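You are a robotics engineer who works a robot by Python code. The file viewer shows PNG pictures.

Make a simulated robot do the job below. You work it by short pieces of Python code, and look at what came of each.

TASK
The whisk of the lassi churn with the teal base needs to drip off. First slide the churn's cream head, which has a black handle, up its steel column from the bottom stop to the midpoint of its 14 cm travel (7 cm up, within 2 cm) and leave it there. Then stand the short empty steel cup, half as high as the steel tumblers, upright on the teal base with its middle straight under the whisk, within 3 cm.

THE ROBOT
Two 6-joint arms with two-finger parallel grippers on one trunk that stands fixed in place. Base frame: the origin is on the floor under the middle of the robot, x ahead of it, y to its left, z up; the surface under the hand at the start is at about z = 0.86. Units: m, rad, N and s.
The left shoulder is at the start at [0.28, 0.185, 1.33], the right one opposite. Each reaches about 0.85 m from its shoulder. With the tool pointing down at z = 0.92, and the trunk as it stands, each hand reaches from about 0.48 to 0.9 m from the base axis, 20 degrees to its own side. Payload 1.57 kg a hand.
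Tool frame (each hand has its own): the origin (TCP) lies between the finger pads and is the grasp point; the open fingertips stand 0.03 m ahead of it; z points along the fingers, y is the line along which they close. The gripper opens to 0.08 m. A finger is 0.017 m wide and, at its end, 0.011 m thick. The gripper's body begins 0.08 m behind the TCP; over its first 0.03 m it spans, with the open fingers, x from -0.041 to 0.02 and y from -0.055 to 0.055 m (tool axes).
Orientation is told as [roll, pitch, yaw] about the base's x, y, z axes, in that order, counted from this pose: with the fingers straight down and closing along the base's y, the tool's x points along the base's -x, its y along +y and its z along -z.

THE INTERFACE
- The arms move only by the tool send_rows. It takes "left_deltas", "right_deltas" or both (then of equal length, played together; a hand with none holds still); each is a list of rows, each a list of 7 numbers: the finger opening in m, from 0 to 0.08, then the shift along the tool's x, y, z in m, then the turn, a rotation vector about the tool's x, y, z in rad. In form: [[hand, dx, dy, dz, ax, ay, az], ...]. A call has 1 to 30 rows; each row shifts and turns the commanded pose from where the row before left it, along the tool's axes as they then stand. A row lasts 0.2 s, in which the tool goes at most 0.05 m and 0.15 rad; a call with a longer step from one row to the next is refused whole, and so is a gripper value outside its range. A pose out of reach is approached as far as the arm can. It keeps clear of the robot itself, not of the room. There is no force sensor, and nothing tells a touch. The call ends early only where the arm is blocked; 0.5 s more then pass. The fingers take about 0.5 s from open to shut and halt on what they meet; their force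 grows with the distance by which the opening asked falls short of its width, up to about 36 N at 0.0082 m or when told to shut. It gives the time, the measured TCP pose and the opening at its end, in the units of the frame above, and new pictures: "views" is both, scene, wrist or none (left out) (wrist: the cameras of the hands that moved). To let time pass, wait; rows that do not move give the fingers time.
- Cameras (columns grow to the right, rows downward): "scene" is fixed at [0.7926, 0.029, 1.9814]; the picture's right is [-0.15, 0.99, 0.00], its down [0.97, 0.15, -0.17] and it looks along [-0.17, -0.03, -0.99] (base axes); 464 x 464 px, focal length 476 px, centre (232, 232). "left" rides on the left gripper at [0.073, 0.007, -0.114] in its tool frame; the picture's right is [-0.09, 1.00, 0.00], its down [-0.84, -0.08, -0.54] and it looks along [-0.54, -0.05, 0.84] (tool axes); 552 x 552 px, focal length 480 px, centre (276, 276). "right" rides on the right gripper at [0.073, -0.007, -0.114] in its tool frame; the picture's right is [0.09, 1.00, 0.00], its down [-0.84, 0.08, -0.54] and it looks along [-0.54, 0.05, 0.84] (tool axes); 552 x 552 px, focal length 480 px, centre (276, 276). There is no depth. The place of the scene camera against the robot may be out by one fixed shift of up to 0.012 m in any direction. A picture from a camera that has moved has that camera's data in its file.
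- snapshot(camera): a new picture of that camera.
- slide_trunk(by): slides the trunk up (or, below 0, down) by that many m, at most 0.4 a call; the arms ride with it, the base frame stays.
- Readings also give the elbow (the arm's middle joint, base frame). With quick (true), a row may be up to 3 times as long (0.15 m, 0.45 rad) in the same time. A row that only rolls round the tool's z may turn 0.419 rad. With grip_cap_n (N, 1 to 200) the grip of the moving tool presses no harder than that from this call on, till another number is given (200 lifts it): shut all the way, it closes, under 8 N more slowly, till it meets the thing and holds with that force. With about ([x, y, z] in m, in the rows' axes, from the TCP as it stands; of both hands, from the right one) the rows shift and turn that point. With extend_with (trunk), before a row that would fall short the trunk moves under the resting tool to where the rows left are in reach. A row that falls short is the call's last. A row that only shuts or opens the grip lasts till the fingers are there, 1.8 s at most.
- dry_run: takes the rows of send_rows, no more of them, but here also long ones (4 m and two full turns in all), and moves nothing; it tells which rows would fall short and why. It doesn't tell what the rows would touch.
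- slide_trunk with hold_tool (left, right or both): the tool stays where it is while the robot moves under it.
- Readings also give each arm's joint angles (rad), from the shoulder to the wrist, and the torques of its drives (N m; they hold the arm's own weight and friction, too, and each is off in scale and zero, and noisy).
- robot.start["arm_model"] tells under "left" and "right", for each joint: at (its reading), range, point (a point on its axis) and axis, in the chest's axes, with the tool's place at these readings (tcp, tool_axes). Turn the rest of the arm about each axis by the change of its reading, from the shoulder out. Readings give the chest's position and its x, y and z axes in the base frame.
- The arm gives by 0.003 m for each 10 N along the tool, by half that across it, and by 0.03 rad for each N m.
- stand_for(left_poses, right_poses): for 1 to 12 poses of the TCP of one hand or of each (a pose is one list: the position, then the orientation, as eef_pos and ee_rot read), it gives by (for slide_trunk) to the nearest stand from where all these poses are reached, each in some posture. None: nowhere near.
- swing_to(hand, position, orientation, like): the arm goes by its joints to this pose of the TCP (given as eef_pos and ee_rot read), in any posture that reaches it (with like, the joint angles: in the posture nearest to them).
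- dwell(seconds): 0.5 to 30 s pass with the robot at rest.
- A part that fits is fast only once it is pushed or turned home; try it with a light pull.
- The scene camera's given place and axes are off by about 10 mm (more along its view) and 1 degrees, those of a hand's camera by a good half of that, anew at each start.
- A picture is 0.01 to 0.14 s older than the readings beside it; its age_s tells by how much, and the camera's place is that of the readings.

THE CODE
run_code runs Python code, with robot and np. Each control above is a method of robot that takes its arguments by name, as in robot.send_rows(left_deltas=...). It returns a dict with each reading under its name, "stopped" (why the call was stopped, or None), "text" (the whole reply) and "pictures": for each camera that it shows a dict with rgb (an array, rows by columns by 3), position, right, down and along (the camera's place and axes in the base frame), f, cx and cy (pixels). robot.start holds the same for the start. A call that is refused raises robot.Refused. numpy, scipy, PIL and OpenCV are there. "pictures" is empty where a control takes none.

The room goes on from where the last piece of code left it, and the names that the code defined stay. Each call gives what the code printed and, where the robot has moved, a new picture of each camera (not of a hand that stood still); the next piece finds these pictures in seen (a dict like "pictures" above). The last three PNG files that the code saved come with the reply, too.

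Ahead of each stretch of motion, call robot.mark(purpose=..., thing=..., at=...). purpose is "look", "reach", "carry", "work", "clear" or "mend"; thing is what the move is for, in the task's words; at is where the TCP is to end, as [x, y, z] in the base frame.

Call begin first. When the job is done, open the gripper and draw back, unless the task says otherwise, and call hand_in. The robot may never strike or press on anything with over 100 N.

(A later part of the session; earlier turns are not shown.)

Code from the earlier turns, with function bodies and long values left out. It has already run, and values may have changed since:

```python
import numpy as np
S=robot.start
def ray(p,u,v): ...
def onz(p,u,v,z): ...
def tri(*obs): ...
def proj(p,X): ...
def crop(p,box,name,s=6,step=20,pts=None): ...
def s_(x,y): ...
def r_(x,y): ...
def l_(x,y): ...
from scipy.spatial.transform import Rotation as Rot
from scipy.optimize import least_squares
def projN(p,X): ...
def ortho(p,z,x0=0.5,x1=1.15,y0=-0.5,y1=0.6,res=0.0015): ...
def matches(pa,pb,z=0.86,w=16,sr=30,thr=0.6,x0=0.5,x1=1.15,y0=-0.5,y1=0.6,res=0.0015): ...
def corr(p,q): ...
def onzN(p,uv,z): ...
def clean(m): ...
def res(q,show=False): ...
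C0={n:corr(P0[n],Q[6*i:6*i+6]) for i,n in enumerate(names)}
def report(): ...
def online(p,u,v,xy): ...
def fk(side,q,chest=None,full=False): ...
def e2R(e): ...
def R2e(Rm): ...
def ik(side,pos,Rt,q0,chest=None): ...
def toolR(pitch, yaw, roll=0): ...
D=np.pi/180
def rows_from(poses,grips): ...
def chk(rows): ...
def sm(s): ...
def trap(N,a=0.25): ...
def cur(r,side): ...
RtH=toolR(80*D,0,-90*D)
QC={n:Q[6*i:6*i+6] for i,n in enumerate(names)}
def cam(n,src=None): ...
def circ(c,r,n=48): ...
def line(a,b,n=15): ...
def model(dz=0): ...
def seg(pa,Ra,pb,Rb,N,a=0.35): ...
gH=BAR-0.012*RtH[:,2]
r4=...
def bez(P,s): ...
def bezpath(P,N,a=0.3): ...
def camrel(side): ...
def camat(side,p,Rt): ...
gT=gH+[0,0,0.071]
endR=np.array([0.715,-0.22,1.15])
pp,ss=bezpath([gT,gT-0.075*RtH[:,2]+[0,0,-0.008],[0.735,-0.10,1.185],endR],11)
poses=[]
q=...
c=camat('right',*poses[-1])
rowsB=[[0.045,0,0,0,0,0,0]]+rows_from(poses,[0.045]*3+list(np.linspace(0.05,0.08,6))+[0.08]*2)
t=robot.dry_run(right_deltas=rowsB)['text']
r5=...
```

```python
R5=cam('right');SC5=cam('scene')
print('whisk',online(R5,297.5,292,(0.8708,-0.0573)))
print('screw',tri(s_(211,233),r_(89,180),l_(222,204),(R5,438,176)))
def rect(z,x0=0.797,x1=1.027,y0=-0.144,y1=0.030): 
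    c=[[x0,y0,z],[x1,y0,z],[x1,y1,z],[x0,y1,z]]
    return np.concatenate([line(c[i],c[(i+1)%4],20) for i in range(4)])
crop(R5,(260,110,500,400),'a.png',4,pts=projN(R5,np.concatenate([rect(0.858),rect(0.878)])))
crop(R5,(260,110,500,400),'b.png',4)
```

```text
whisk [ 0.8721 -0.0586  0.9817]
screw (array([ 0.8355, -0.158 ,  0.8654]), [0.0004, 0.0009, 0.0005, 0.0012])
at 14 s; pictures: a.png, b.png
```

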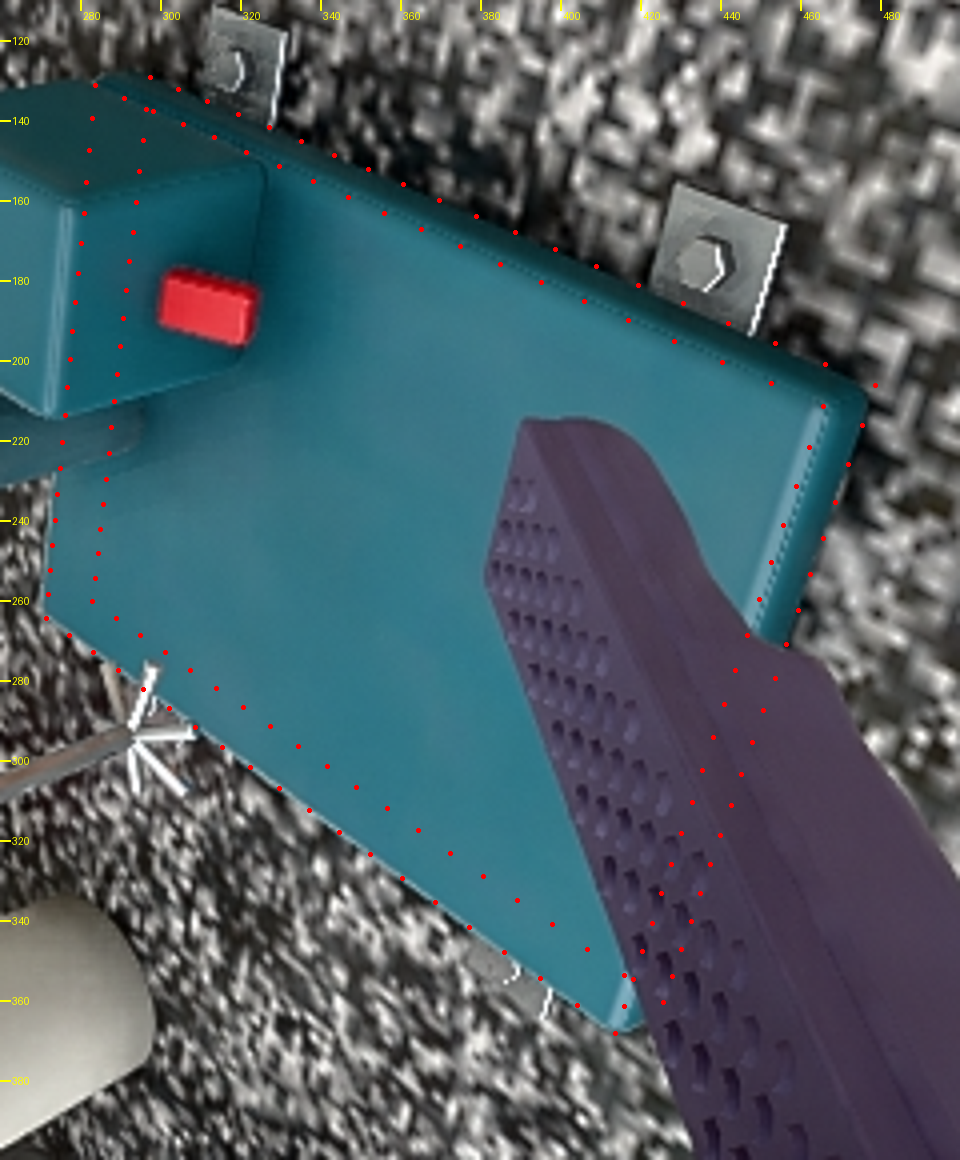

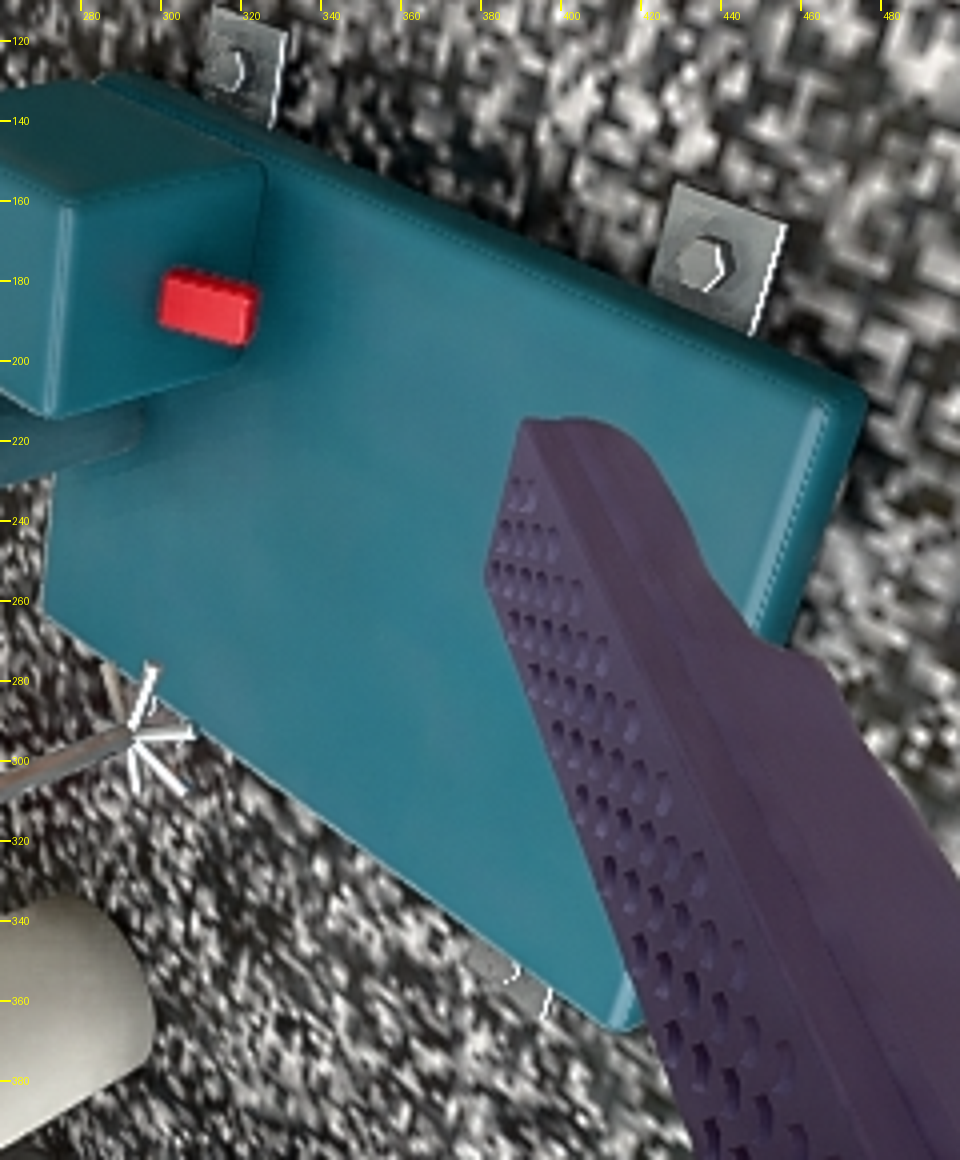

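```python
CUP=np.array([0.8511,0.2278,0.896]);yawC=np.arctan2(CUP[1]-0.1845,CUP[0]-0.28)
RtC=toolR(50*D,yawC);preC=CUP-0.08*RtC[:,2]
pa,Ra=cur(r5,'left')
pp,ss=bezpath([pa,pa+[0.08,0,-0.16],preC-0.13*RtC[:,2]+[0,0,0.03],preC],18)
q=np.array(r5['left_joint angles']);poses=[]
for p,s in zip(pp,ss):
    yaw=np.arctan2(p[1]-0.1845,p[0]-0.28)*sm(s/0.4)*(1-sm((s-.8)/.2))+yawC*sm((s-.8)/.2)
    Rr=toolR(50*D*s,yaw);poses.append((p,Rr))
    q,e=ik('left',p,Rr,q);print(p.round(3),q.round(2),round(e,4))
poses[0]=(pa,Ra)
rowsC=rows_from(poses,[0.08]*18);chk(rowsC)
t=robot.dry_run(left_deltas=rowsC)['text'];print(t)
for p,yw in [([0.871,-0.057,0.916],-22),([0.83,0.0,0.93],-18)]:
    print(ik('left',np.array(p),toolR(50*D,yw*D),q))
if 'every row is in reach' in t:
    robot.mark(purpose='reach',thing='short empty steel cup',at=CUP.tolist())
    r6=robot.send_rows(left_deltas=rowsC,views='both');print(r6['text'])
```

```text
[0.565 0.228 1.438] [ 0.15 -0.12  0.    1.81 -0.    1.46 -0.15] 0.0
[0.568 0.228 1.433] [ 0.15 -0.12  0.    1.82  0.    1.43 -0.15] 0.0
[0.575 0.228 1.419] [ 0.15 -0.12  0.    1.87  0.01  1.35 -0.15] 0.0
[0.585 0.228 1.395] [ 0.15 -0.11  0.    1.94  0.01  1.23 -0.13] 0.0
[0.598 0.227 1.365] [ 0.14 -0.08  0.    2.03  0.01  1.07 -0.11] 0.0
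[0.612 0.227 1.331] [ 0.14 -0.05  0.    2.12  0.02  0.88 -0.07] 0.0
[0.626 0.226 1.295] [ 0.12  0.01  0.    2.21  0.01  0.68 -0.04] 0.0
[0.639 0.225 1.259] [ 0.11  0.08  0.    2.28  0.    0.47 -0.01] 0.0
[0.653 0.224 1.223] [ 0.11  0.18  0.    2.34  0.    0.25 -0.  ] 0.0
[0.666 0.223 1.187] [ 0.1   0.3   0.    2.38  0.01  0.03 -0.01] 0.0
[0.68  0.222 1.151] [ 0.09  0.43  0.    2.39 -0.   -0.18  0.  ] 0.0
[0.694 0.222 1.115] [ 0.09  0.58  0.    2.38 -0.   -0.38  0.  ] 0.0
[0.71  0.221 1.08 ] [ 0.09  0.73  0.    2.35 -0.   -0.56 -0.  ] 0.0
[0.726 0.221 1.045] [ 0.08  0.88  0.    2.28 -0.   -0.71 -0.  ] 0.0
[0.744 0.221 1.013] [ 0.08  1.02  0.    2.19 -0.   -0.82 -0.  ] 0.0
[0.761 0.221 0.985] [ 0.08  1.14  0.    2.09 -0.   -0.89 -0.  ] 0.0
[0.776 0.222 0.964] [ 0.08  1.23  0.    2.01 -0.   -0.93 -0.  ] 0.0
[0.786 0.223 0.952] [ 0.08  1.28  0.    1.94 -0.   -0.94 -0.  ] 0.0
[0.79  0.223 0.947] [ 0.08  1.3   0.    1.92 -0.   -0.95 -0.  ] 0.0
18 max step 0.0384 max turn 0.0668
every row is in reach
(array([-0.3891,  1.4926,  0.    ,  1.2903,  0.008 , -0.5138, -0.0038]), np.float64(4.577668482067275e-13))
(array([-0.3273,  1.3819,  0.    ,  1.6113,  0.0152, -0.7241, -0.003 ]), np.float64(1.1502566163832778e-10))
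clock: 17.8
left_eef_pos: [0.7912, 0.224, 0.9475]
left_ee_rot: [-0.001, -0.875, 0.079]
left_gripper_width: 0.0799
left_joint angles: [0.075, 1.295, 0.0, 1.922, 0.003, -0.949, 0.002]
left_joint torques: [0.13, -15.71, 0.15, -1.49, -0.02, -0.68, -0.06]
left_elbow: [0.6081, 0.2071, 1.3872]
right_eef_pos: [0.7159, -0.2224, 1.1508]
right_ee_rot: [-0.885, -0.003, 1.573]
right_gripper_width: 0.0798
right_joint angles: [0.14, 0.592, 0.0, 2.498, -0.15, -0.833, -1.555]
right_joint torques: [-0.27, -10.97, 0.28, -2.55, 0.09, -0.88, -0.08]
right_elbow: [0.4888, -0.2167, 1.5841]
left joints allow a turn about the tool's z of: [2.967, -2.967]
trunk travel left (down, up): [-0.925, 0.065]
chest position: [0.2804, -0.0003, 1.33]
chest axes: [[1.0, 0.0, -0.0001], [0.0, 1.0, 0.0], [0.0001, 0.0, 1.0]]
at 18 s; pictures: scene, left
```

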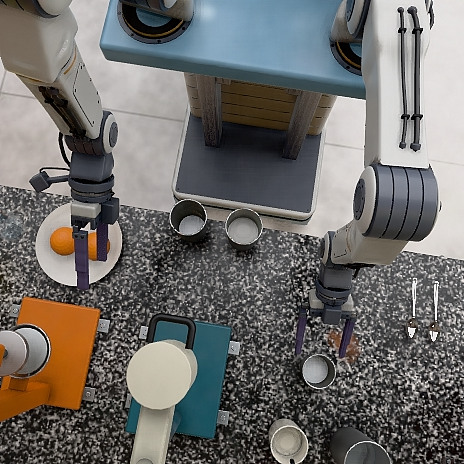

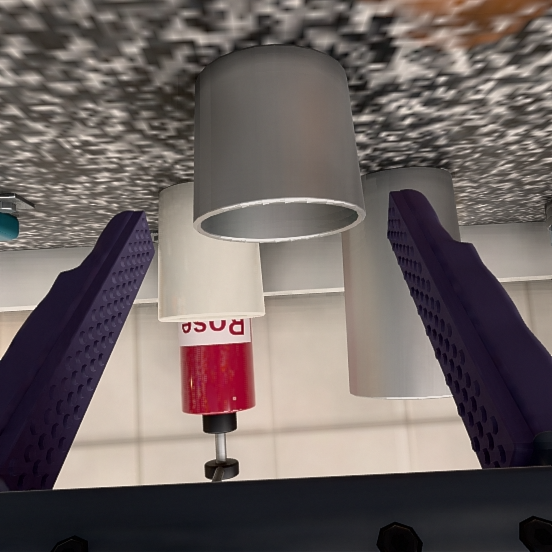

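```python
L6=cam('left');SC6=cam('scene')
pts=np.concatenate([circ([0.8511,0.2278,0.9172],0.035),circ([0.8511,0.2278,0.858],0.033)])
crop(L6,(120,20,420,280),'a.png',4,pts=projN(L6,pts))
pt,Rt=cur(r6,'left')
print(projN(L6,[pt+Rt@[0,s*0.04,0.03] for s in(-1,1)]),projN(L6,[pt+Rt@[x,s*0.04,0.03] for s in(-1,1) for x in (-.0085,.0085)]))
```

```text
[[162.383  234.268 ]
 [402.1599 216.3841]] [[167.6153 256.0149]
 [156.8474 211.2604]
 [400.7885 239.2016]
 [403.613  192.2074]]
at 18 s; pictures: a.png
```

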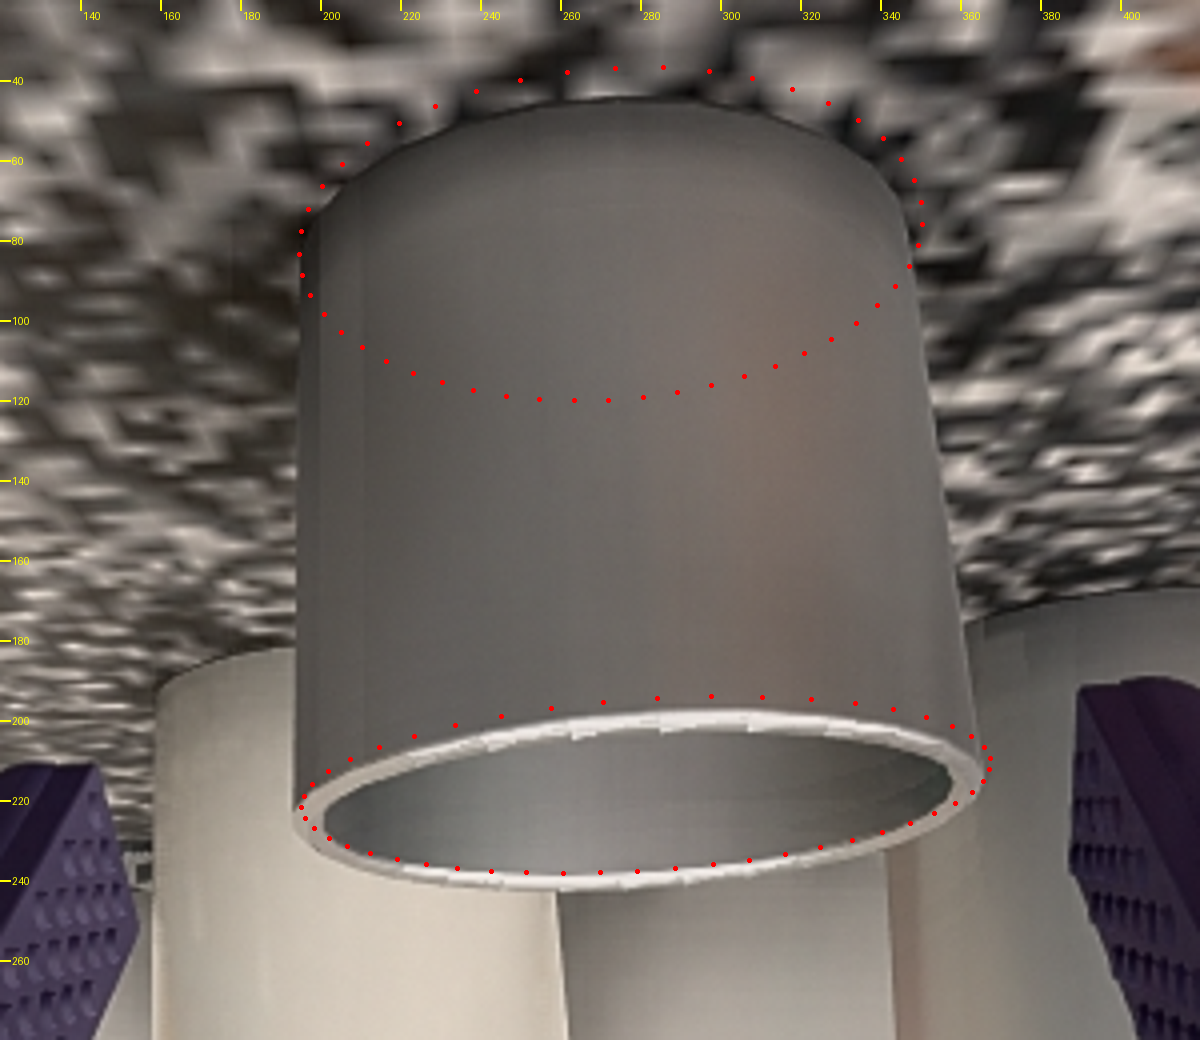

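```python
tips=[pt+Rt@[x,s*y,0.03] for s in(-1,1) for x in (-.0085,.0085) for y in (0.04,0.051)]
crop(SC6,(280,300,370,400),'a.png',10,pts=projN(SC6,np.concatenate([tips,circ([0.8511,0.2278,0.9172],0.035)])))
# lateral shift of the left camera that puts the fingertips where they are seen
obs=np.array([[154.5,252],[144,211],[387,238],[389.5,191.5]])
def f(x):
    q=QC['left'].copy();q[:3]+=x[:3];c=corr(seen['left'],q)
    return np.r_[(projN(c,[pt+Rt@[xx,s*0.04,0.03] for s in(-1,1) for xx in (-.0085,.0085)])-obs).ravel(),x/0.01]
s=least_squares(f,np.zeros(3));print(s.x,s.fun.round(1))
qL=QC['left'].copy();qL[:3]+=s.x;L6b=corr(seen['left'],qL)
rimobs=np.array([[120+a/4,20+b/4] for a,b in [(293,818),(985,768),(700,710),(570,891),(450,740),(850,718),(400,875),(800,863)]])
def g(x):
    c=projN(L6b,circ(x[:3],x[3],720));return np.r_[[np.linalg.norm(c-o,axis=1).min() for o in rimobs],(x[3]-0.035)/0.0005]
s=least_squares(g,[0.851,0.231,0.918,0.035],x_scale=0.001,diff_step=1e-4);print(s.x,s.fun.round(1))
```

```text
[ 0.0045  0.0006 -0.0007] [ 0.7  2.4 -0.2 -1.2  0.  -0.4 -0.5 -0.7  0.4  0.1 -0.1]
[0.8488 0.2314 0.9199 0.035 ] [0.3 0.1 0.6 1.4 0.3 0.2 0.2 0.2 0. ]
at 18 s; pictures: a.png
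```

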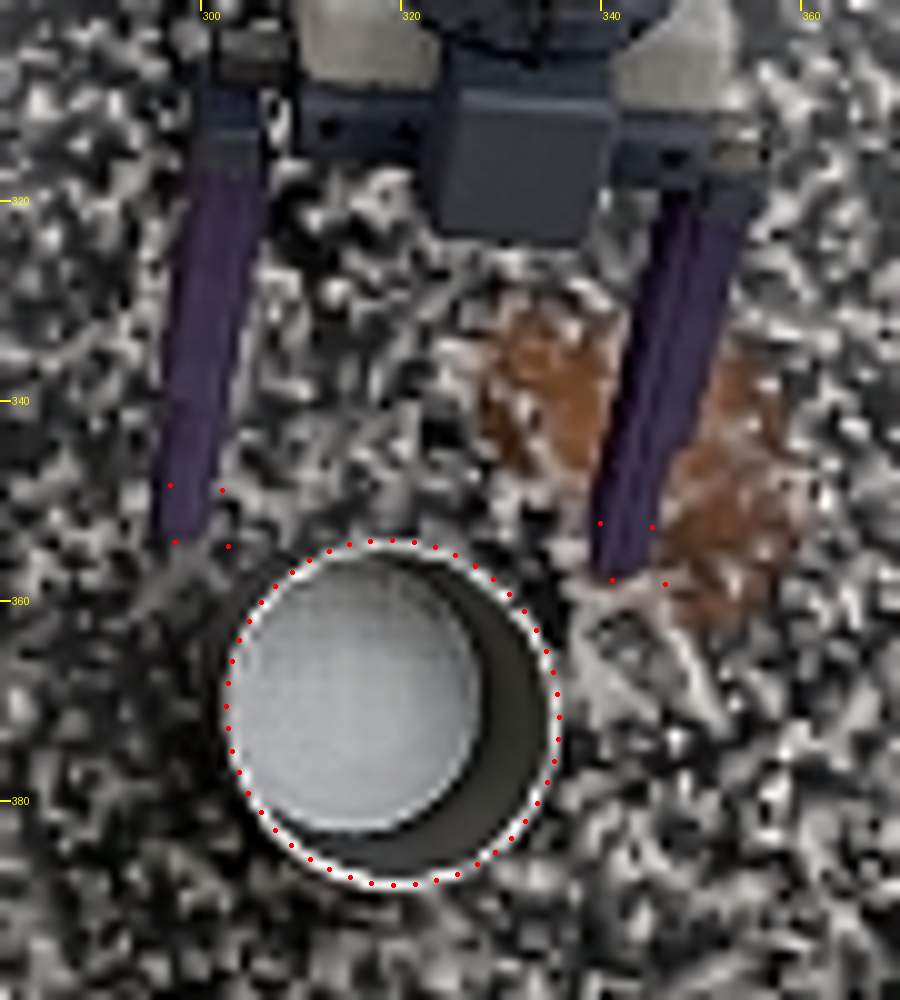

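```python
CUP=np.array([0.850,0.2318,0.898])
pa,Ra=cur(r6,'left')
pp,ss=bezpath([pa,CUP-0.055*RtC[:,2],CUP-0.03*RtC[:,2],CUP],6,0.35)
rv=Rot.from_matrix(Ra.T@RtC).as_rotvec()
poses=[(p,Ra@Rot.from_rotvec(rv*s).as_matrix()) for p,s in zip(pp,ss)]
rows=rows_from(poses,[0.08]*6)+[[0.08,0,0,0,0,0,0],[0.0,0,0,0,0,0,0]];chk(rows)
robot.mark(purpose='reach',thing='short empty steel cup',at=CUP.tolist())
r7=robot.send_rows(left_deltas=rows,grip_cap_n=18,views='both');print(r7['text'])
```

```text
8 max step 0.0171 max turn 0.0008
clock: 20.5
left_eef_pos: [0.8493, 0.2308, 0.8985]
left_ee_rot: [-0.002, -0.873, 0.07]
left_gripper_width: 0.0686
left_joint angles: [0.086, 1.466, 0.0, 1.562, -0.019, -0.761, 0.003]
left_joint torques: [-0.16, -17.36, 0.14, -2.7, -0.02, -0.8, -0.04]
left_elbow: [0.6095, 0.213, 1.3275]
right_eef_pos: [0.7159, -0.2223, 1.1507]
right_ee_rot: [-0.885, -0.003, 1.573]
right_gripper_width: 0.0798
right_joint angles: [0.14, 0.592, 0.0, 2.498, -0.15, -0.833, -1.555]
right_joint torques: [-0.32, -11.33, 0.33, -2.65, 0.08, -0.84, -0.05]
right_elbow: [0.4888, -0.2167, 1.5841]
left joints allow a turn about the tool's z of: [2.967, -2.967]
trunk travel left (down, up): [-0.925, 0.065]
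chest position: [0.2805, -0.0003, 1.33]
chest axes: [[1.0, 0.0, -0.0001], [0.0, 1.0, 0.0], [0.0001, 0.0, 1.0]]
at 21 s; pictures: scene, left
```

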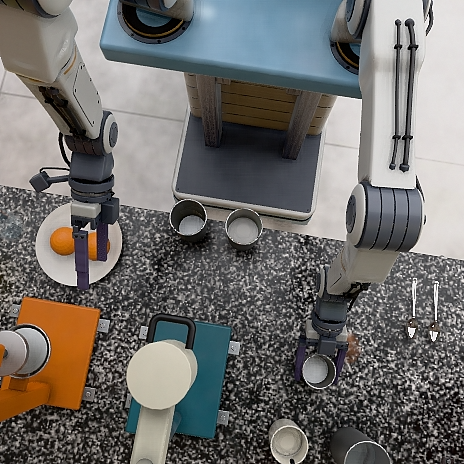

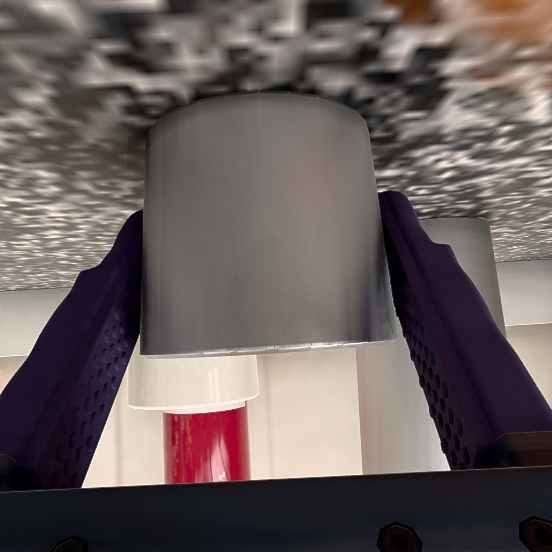

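```python
pa,Ra=cur(r7,'left')
PL=np.array([0.871,-0.055,pa[2]+0.020]);hov=PL+[0,0,0.011]
yawP=np.arctan2(PL[1]-0.1845,PL[0]-0.28)
pp,ss=bezpath([pa,pa+[0,0,0.055],[0.835,0.15,0.945],[0.81,0.0,0.932],hov],15,0.3)
q=np.array(r7['left_joint angles']);poses=[]
y0=r7['left_ee_rot'][2]
for p,s in zip(pp,ss):
    k=(p[1]-pa[1])/(PL[1]-pa[1]);Rr=Rot.from_euler('z',(yawP-y0)*k).as_matrix()@Ra;poses.append((p,Rr))
    q,e=ik('left',p,Rr,q);print(p.round(3),q.round(2),round(e,4))
rowsD=rows_from(poses,[0.0]*15);chk(rowsD)
t=robot.dry_run(left_deltas=rowsD)['text'];print(t)
RtP=poses[-1][1]
if 'every row is in reach' in t:
    robot.mark(purpose='carry',thing='short empty steel cup, onto the teal base under the whisk',at=PL.tolist())
    r8=robot.send_rows(left_deltas=rowsD,views='both');print(r8['text'])
    R8=corr(robot.snapshot(camera='right')['pictures']['right'],QC['right'])
    crop(R8,(230,170,470,410),'a.png',4,pts=projN(R8,np.concatenate([circ([0.871,-0.0573,0.95],0.035),line([0.871,-0.0573,0.88],[0.871,-0.0573,1.05])])))
```

```text
[0.849 0.231 0.898] [ 0.09  1.47  0.    1.56 -0.02 -0.76  0.  ] 0.0
[0.849 0.231 0.903] [ 0.09  1.46  0.    1.57 -0.02 -0.76  0.  ] 0.0
[0.849 0.227 0.916] [ 0.08  1.42  0.    1.61 -0.02 -0.76  0.  ] 0.0
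[0.846 0.212 0.929] [ 0.05  1.37  0.    1.67 -0.02 -0.77  0.  ] 0.0
[0.842 0.188 0.937] [ 0.01  1.35  0.    1.7  -0.01 -0.78  0.  ] 0.0
[0.839 0.161 0.939] [-0.04  1.34  0.    1.72 -0.   -0.79  0.  ] 0.0
[0.836 0.134 0.94 ] [-0.09  1.34  0.    1.73  0.01 -0.79  0.  ] 0.0
[0.834 0.108 0.94 ] [-0.14  1.34  0.    1.72  0.01 -0.79  0.  ] 0.0
[0.834 0.081 0.938] [-0.19  1.34  0.    1.7   0.02 -0.78 -0.  ] 0.0
[0.834 0.054 0.937] [-0.24  1.35  0.    1.67  0.03 -0.76 -0.  ] 0.0
[0.836 0.027 0.935] [-0.28  1.37  0.    1.63  0.03 -0.73 -0.  ] 0.0
[0.841 0.001 0.933] [-0.32  1.38  0.    1.57  0.03 -0.69 -0.01] 0.0
[ 0.849 -0.023  0.931] [-0.35  1.4   0.    1.5   0.02 -0.63 -0.01] 0.0
[ 0.859 -0.041  0.93 ] [-0.37  1.43  0.    1.42  0.01 -0.58 -0.  ] 0.0
[ 0.868 -0.052  0.93 ] [-0.38  1.44  0.    1.36 -0.   -0.53  0.  ] 0.0
[ 0.871 -0.055  0.93 ] [-0.38  1.45  0.    1.34 -0.01 -0.52  0.  ] 0.0
15 max step 0.0269 max turn 0.0428
every row is in reach
clock: 24.0
left_eef_pos: [0.872, -0.0547, 0.9276]
left_ee_rot: [0.005, -0.873, -0.387]
left_gripper_width: 0.0686
left_joint angles: [-0.386, 1.454, 0.0, 1.328, 0.002, -0.513, -0.003]
left_joint torques: [-0.17, -18.86, 0.14, -4.1, 0.02, -0.87, -0.02]
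left_elbow: [0.5856, 0.0586, 1.3326]
right_eef_pos: [0.7159, -0.2224, 1.1507]
right_ee_rot: [-0.885, -0.003, 1.573]
right_gripper_width: 0.0798
right_joint angles: [0.14, 0.592, 0.0, 2.498, -0.15, -0.833, -1.557]
right_joint torques: [-0.21, -11.15, 0.23, -2.71, 0.06, -0.88, -0.05]
right_elbow: [0.4888, -0.2167, 1.5841]
left joints allow a turn about the tool's z of: [2.967, -2.967]
trunk travel left (down, up): [-0.925, 0.065]
chest position: [0.2805, -0.0004, 1.33]
chest axes: [[1.0, 0.0, -0.0001], [0.0, 1.0, 0.0001], [0.0001, -0.0001, 1.0]]
at 24 s; pictures: scene, left, a.png
```

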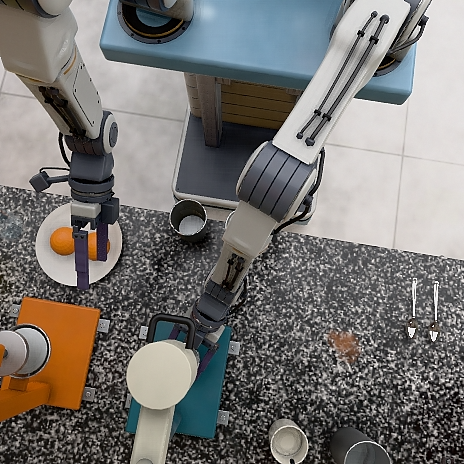

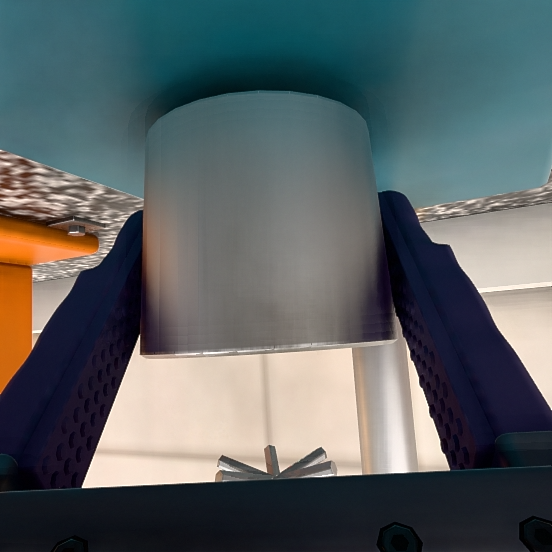

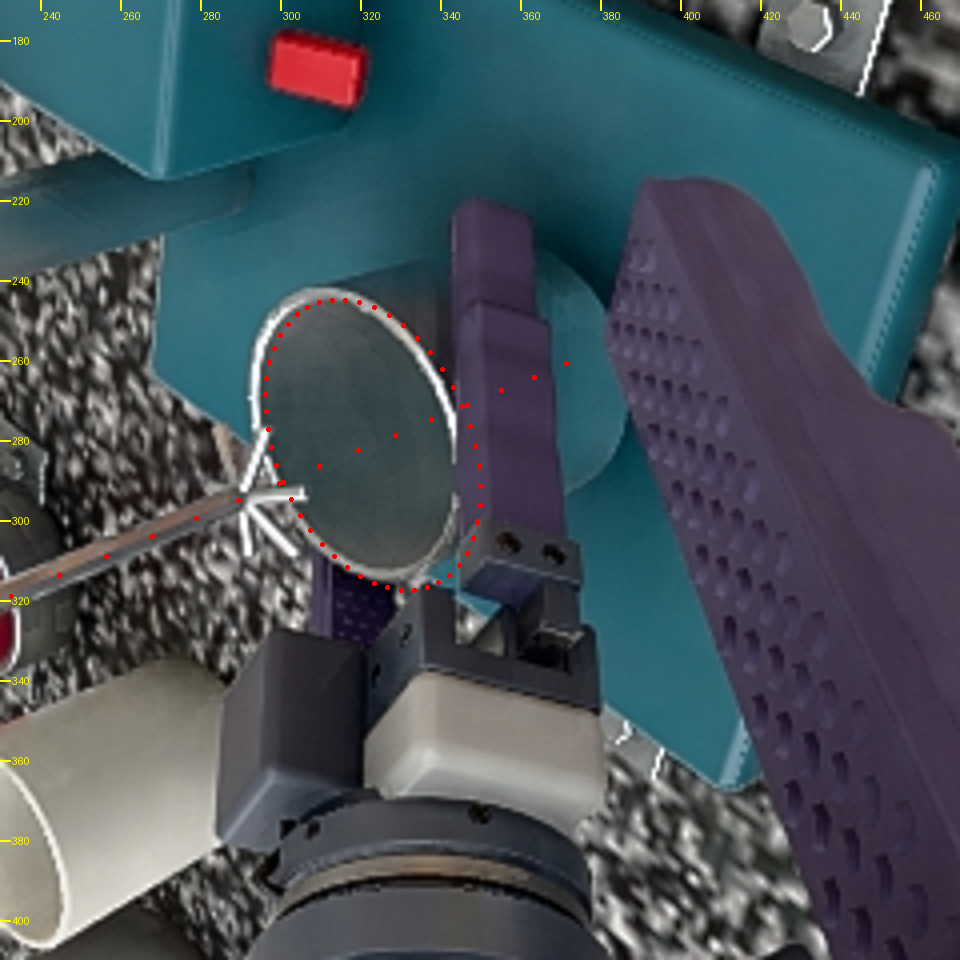

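```python
ps=seg(hov,RtP,hov+[-0.002,0.0,-0.011],RtP,4)
r9=robot.send_rows(left_deltas=rows_from(ps,[0.0]*4),views='both');print(r9['text'])
R9=corr(robot.snapshot(camera='right')['pictures']['right'],QC['right'])
crop(R9,(230,170,470,410),'a.png',4,pts=projN(R9,np.concatenate([circ([0.871,-0.0573,0.94],0.035),circ([0.871,-0.0573,0.88],0.033)])))
```

```text
clock: 25.2
left_eef_pos: [0.8698, -0.0534, 0.9188]
left_ee_rot: [0.003, -0.873, -0.386]
left_gripper_width: 0.0686
left_joint angles: [-0.386, 1.482, 0.0, 1.307, 0.003, -0.52, -0.003]
left_joint torques: [0.12, -18.29, 0.15, -3.85, -0.11, -0.69, -0.01]
left_elbow: [0.5873, 0.0594, 1.3235]
right_eef_pos: [0.7159, -0.2224, 1.1508]
right_ee_rot: [-0.885, -0.003, 1.573]
right_gripper_width: 0.0798
right_joint angles: [0.14, 0.592, 0.0, 2.498, -0.15, -0.833, -1.557]
right_joint torques: [-0.21, -11.08, 0.26, -2.69, 0.08, -0.87, -0.06]
right_elbow: [0.4888, -0.2167, 1.5841]
left joints allow a turn about the tool's z of: [2.967, -2.967]
trunk travel left (down, up): [-0.925, 0.065]
chest position: [0.2804, -0.0003, 1.33]
chest axes: [[1.0, 0.0, -0.0001], [0.0, 1.0, 0.0], [0.0001, 0.0, 1.0]]
at 25 s; pictures: scene, left, a.png
```

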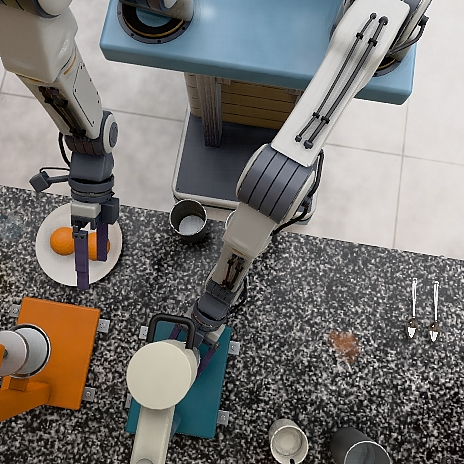

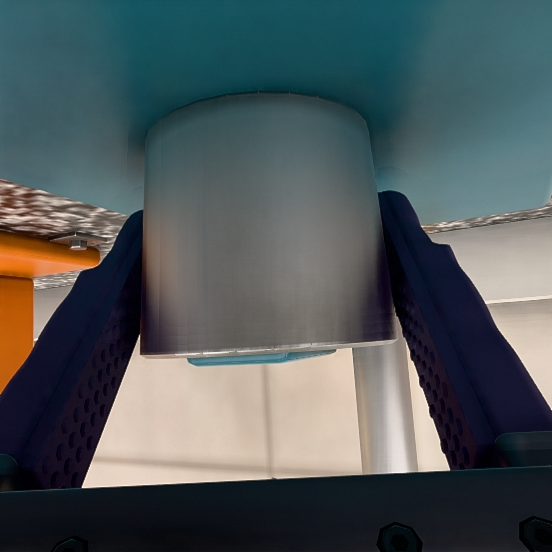

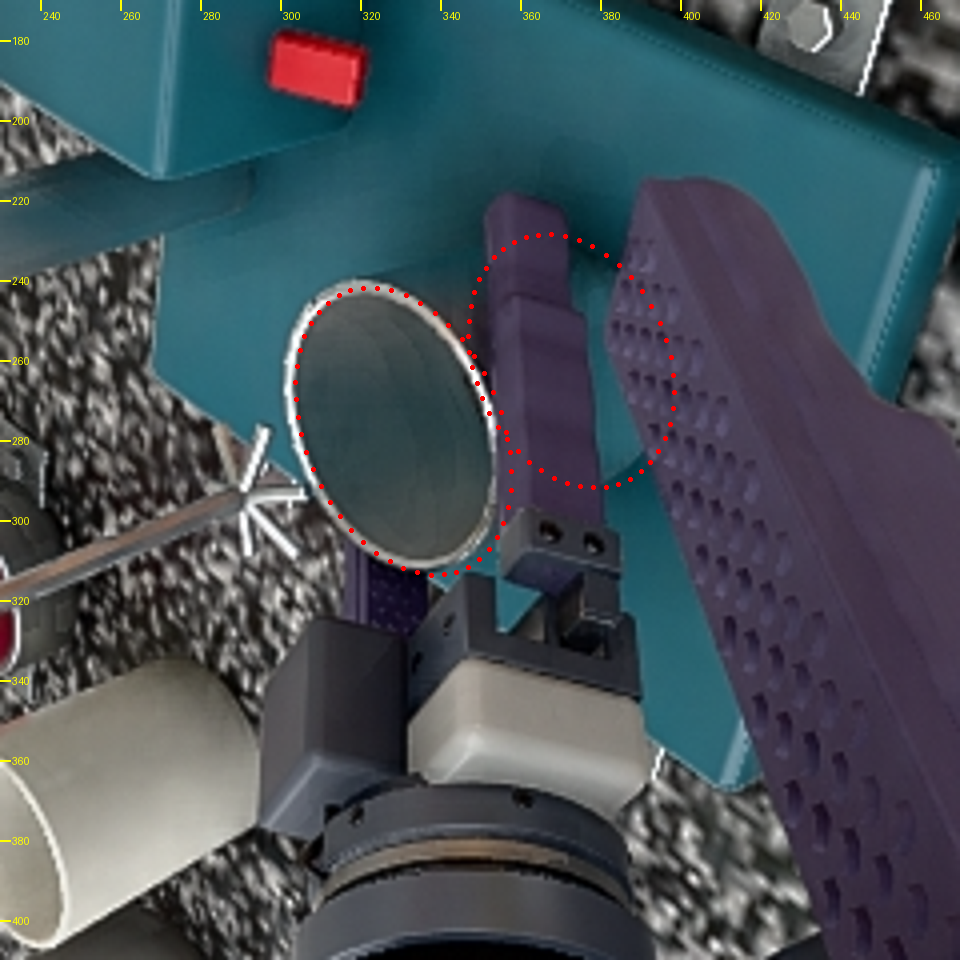

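```python
pa=hov+[-0.002,0.0,-0.011];pb=pa-0.14*RtP[:,2]
rows=[[0.08,0,0,0,0,0,0]]+rows_from(seg(pa,RtP,pb,RtP,8),[0.08]*8);chk(rows)
t=robot.dry_run(left_deltas=rows)['text'];print(t)
if 'every row is in reach' in t:
    robot.mark(purpose='clear',thing='short empty steel cup',at=pb.tolist())
    r10=robot.send_rows(left_deltas=rows,views='both');print(r10['text'])
    R10=corr(robot.snapshot(camera='right')['pictures']['right'],QC['right'])
    crop(R10,(230,170,470,410),'a.png',4,pts=projN(R10,np.concatenate([circ([0.871,-0.0573,0.94],0.035),circ([0.871,-0.0573,0.88],0.033)])))
    SC10=corr(r10['pictures']['scene'],QC['scene'])
    crop(SC10,(110,310,230,430),'b.png',7,pts=projN(SC10,circ([0.8708,-0.0571,1.2087+0.07],0.044)))
    print('whisk hub',online(R10,230+245/4,170+497/4,(0.8708,-0.0573)))
```

```text
9 max step 0.0233 max turn 0.0
every row is in reach
clock: 27.8
left_eef_pos: [0.7706, -0.0139, 1.0072]
left_ee_rot: [0.003, -0.873, -0.386]
left_gripper_width: 0.0799
left_joint angles: [-0.387, 1.117, 0.0, 1.99, 0.002, -0.84, -0.002]
left_joint torques: [0.06, -16.44, 0.13, -1.52, -0.09, -0.83, -0.03]
left_elbow: [0.5696, 0.0708, 1.4403]
right_eef_pos: [0.7159, -0.2224, 1.1507]
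right_ee_rot: [-0.885, -0.003, 1.573]
right_gripper_width: 0.0798
right_joint angles: [0.14, 0.592, 0.0, 2.498, -0.15, -0.833, -1.555]
right_joint torques: [-0.24, -11.44, 0.25, -2.65, 0.09, -0.84, -0.06]
right_elbow: [0.4888, -0.2167, 1.5841]
left joints allow a turn about the tool's z of: [2.967, -2.967]
trunk travel left (down, up): [-0.925, 0.065]
chest position: [0.2804, -0.0003, 1.33]
chest axes: [[1.0, 0.0, -0.0001], [0.0, 1.0, 0.0], [0.0001, 0.0, 1.0]]
whisk hub [ 0.871  -0.0575  0.9875]
at 28 s; pictures: scene, left, a.png, b.png
```

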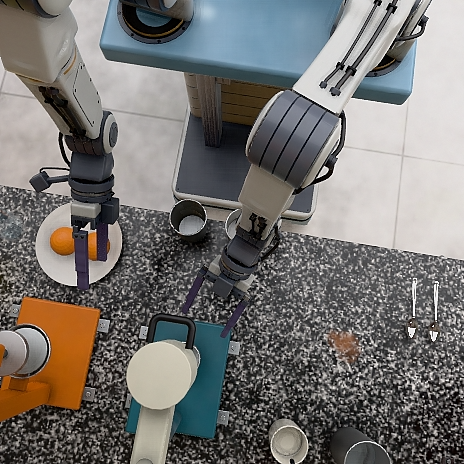

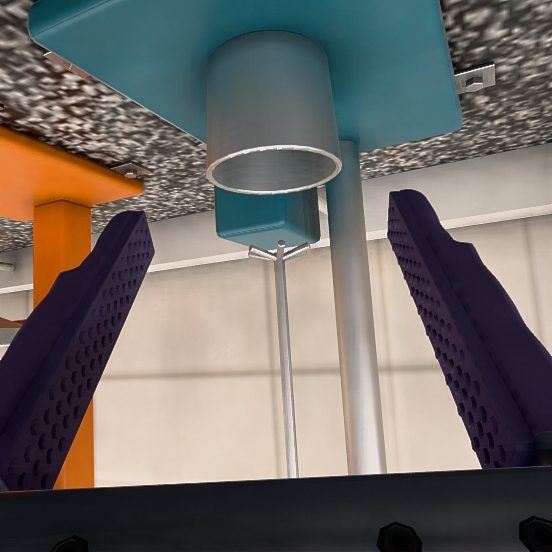

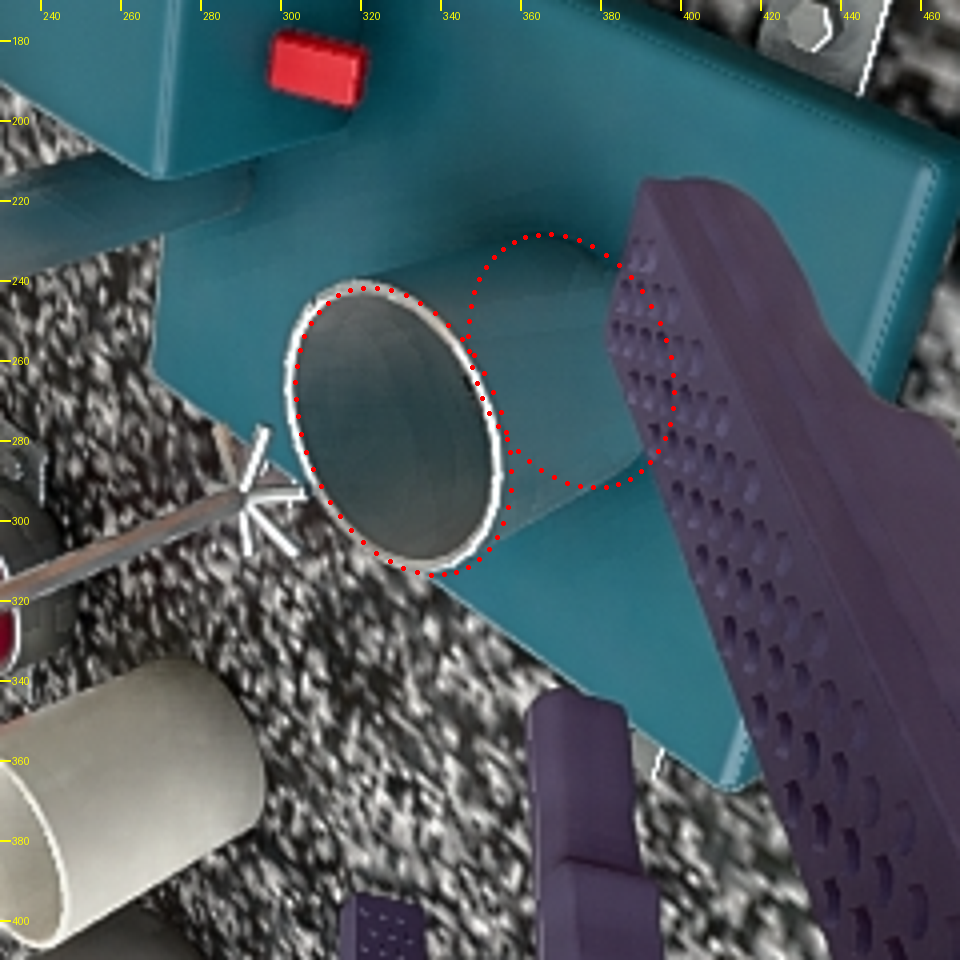

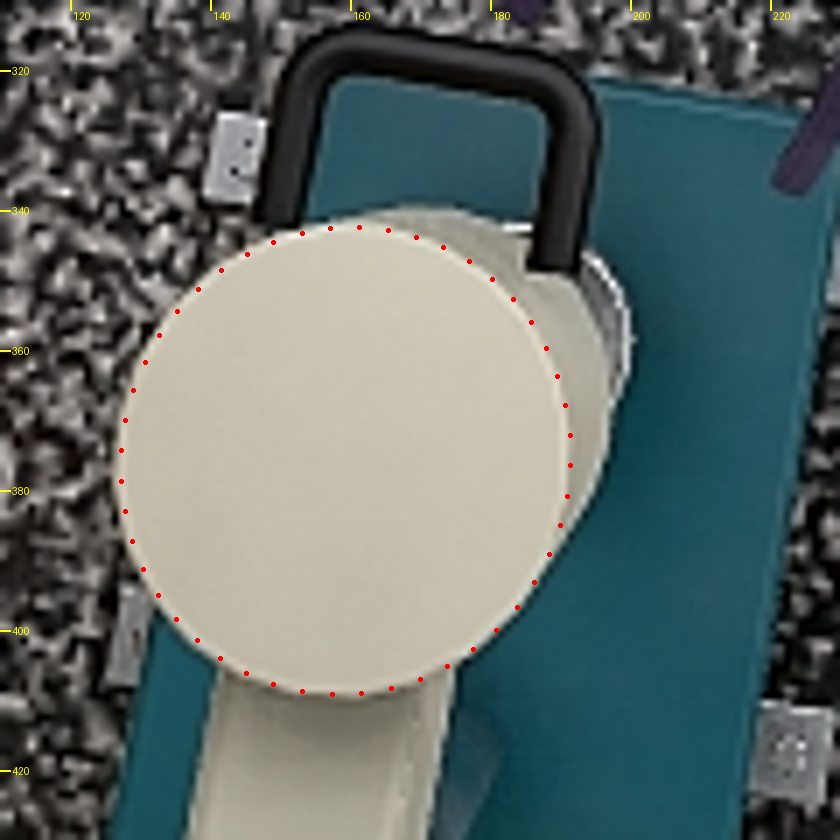

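Request:
hand_in()

```text
Handed in.
```

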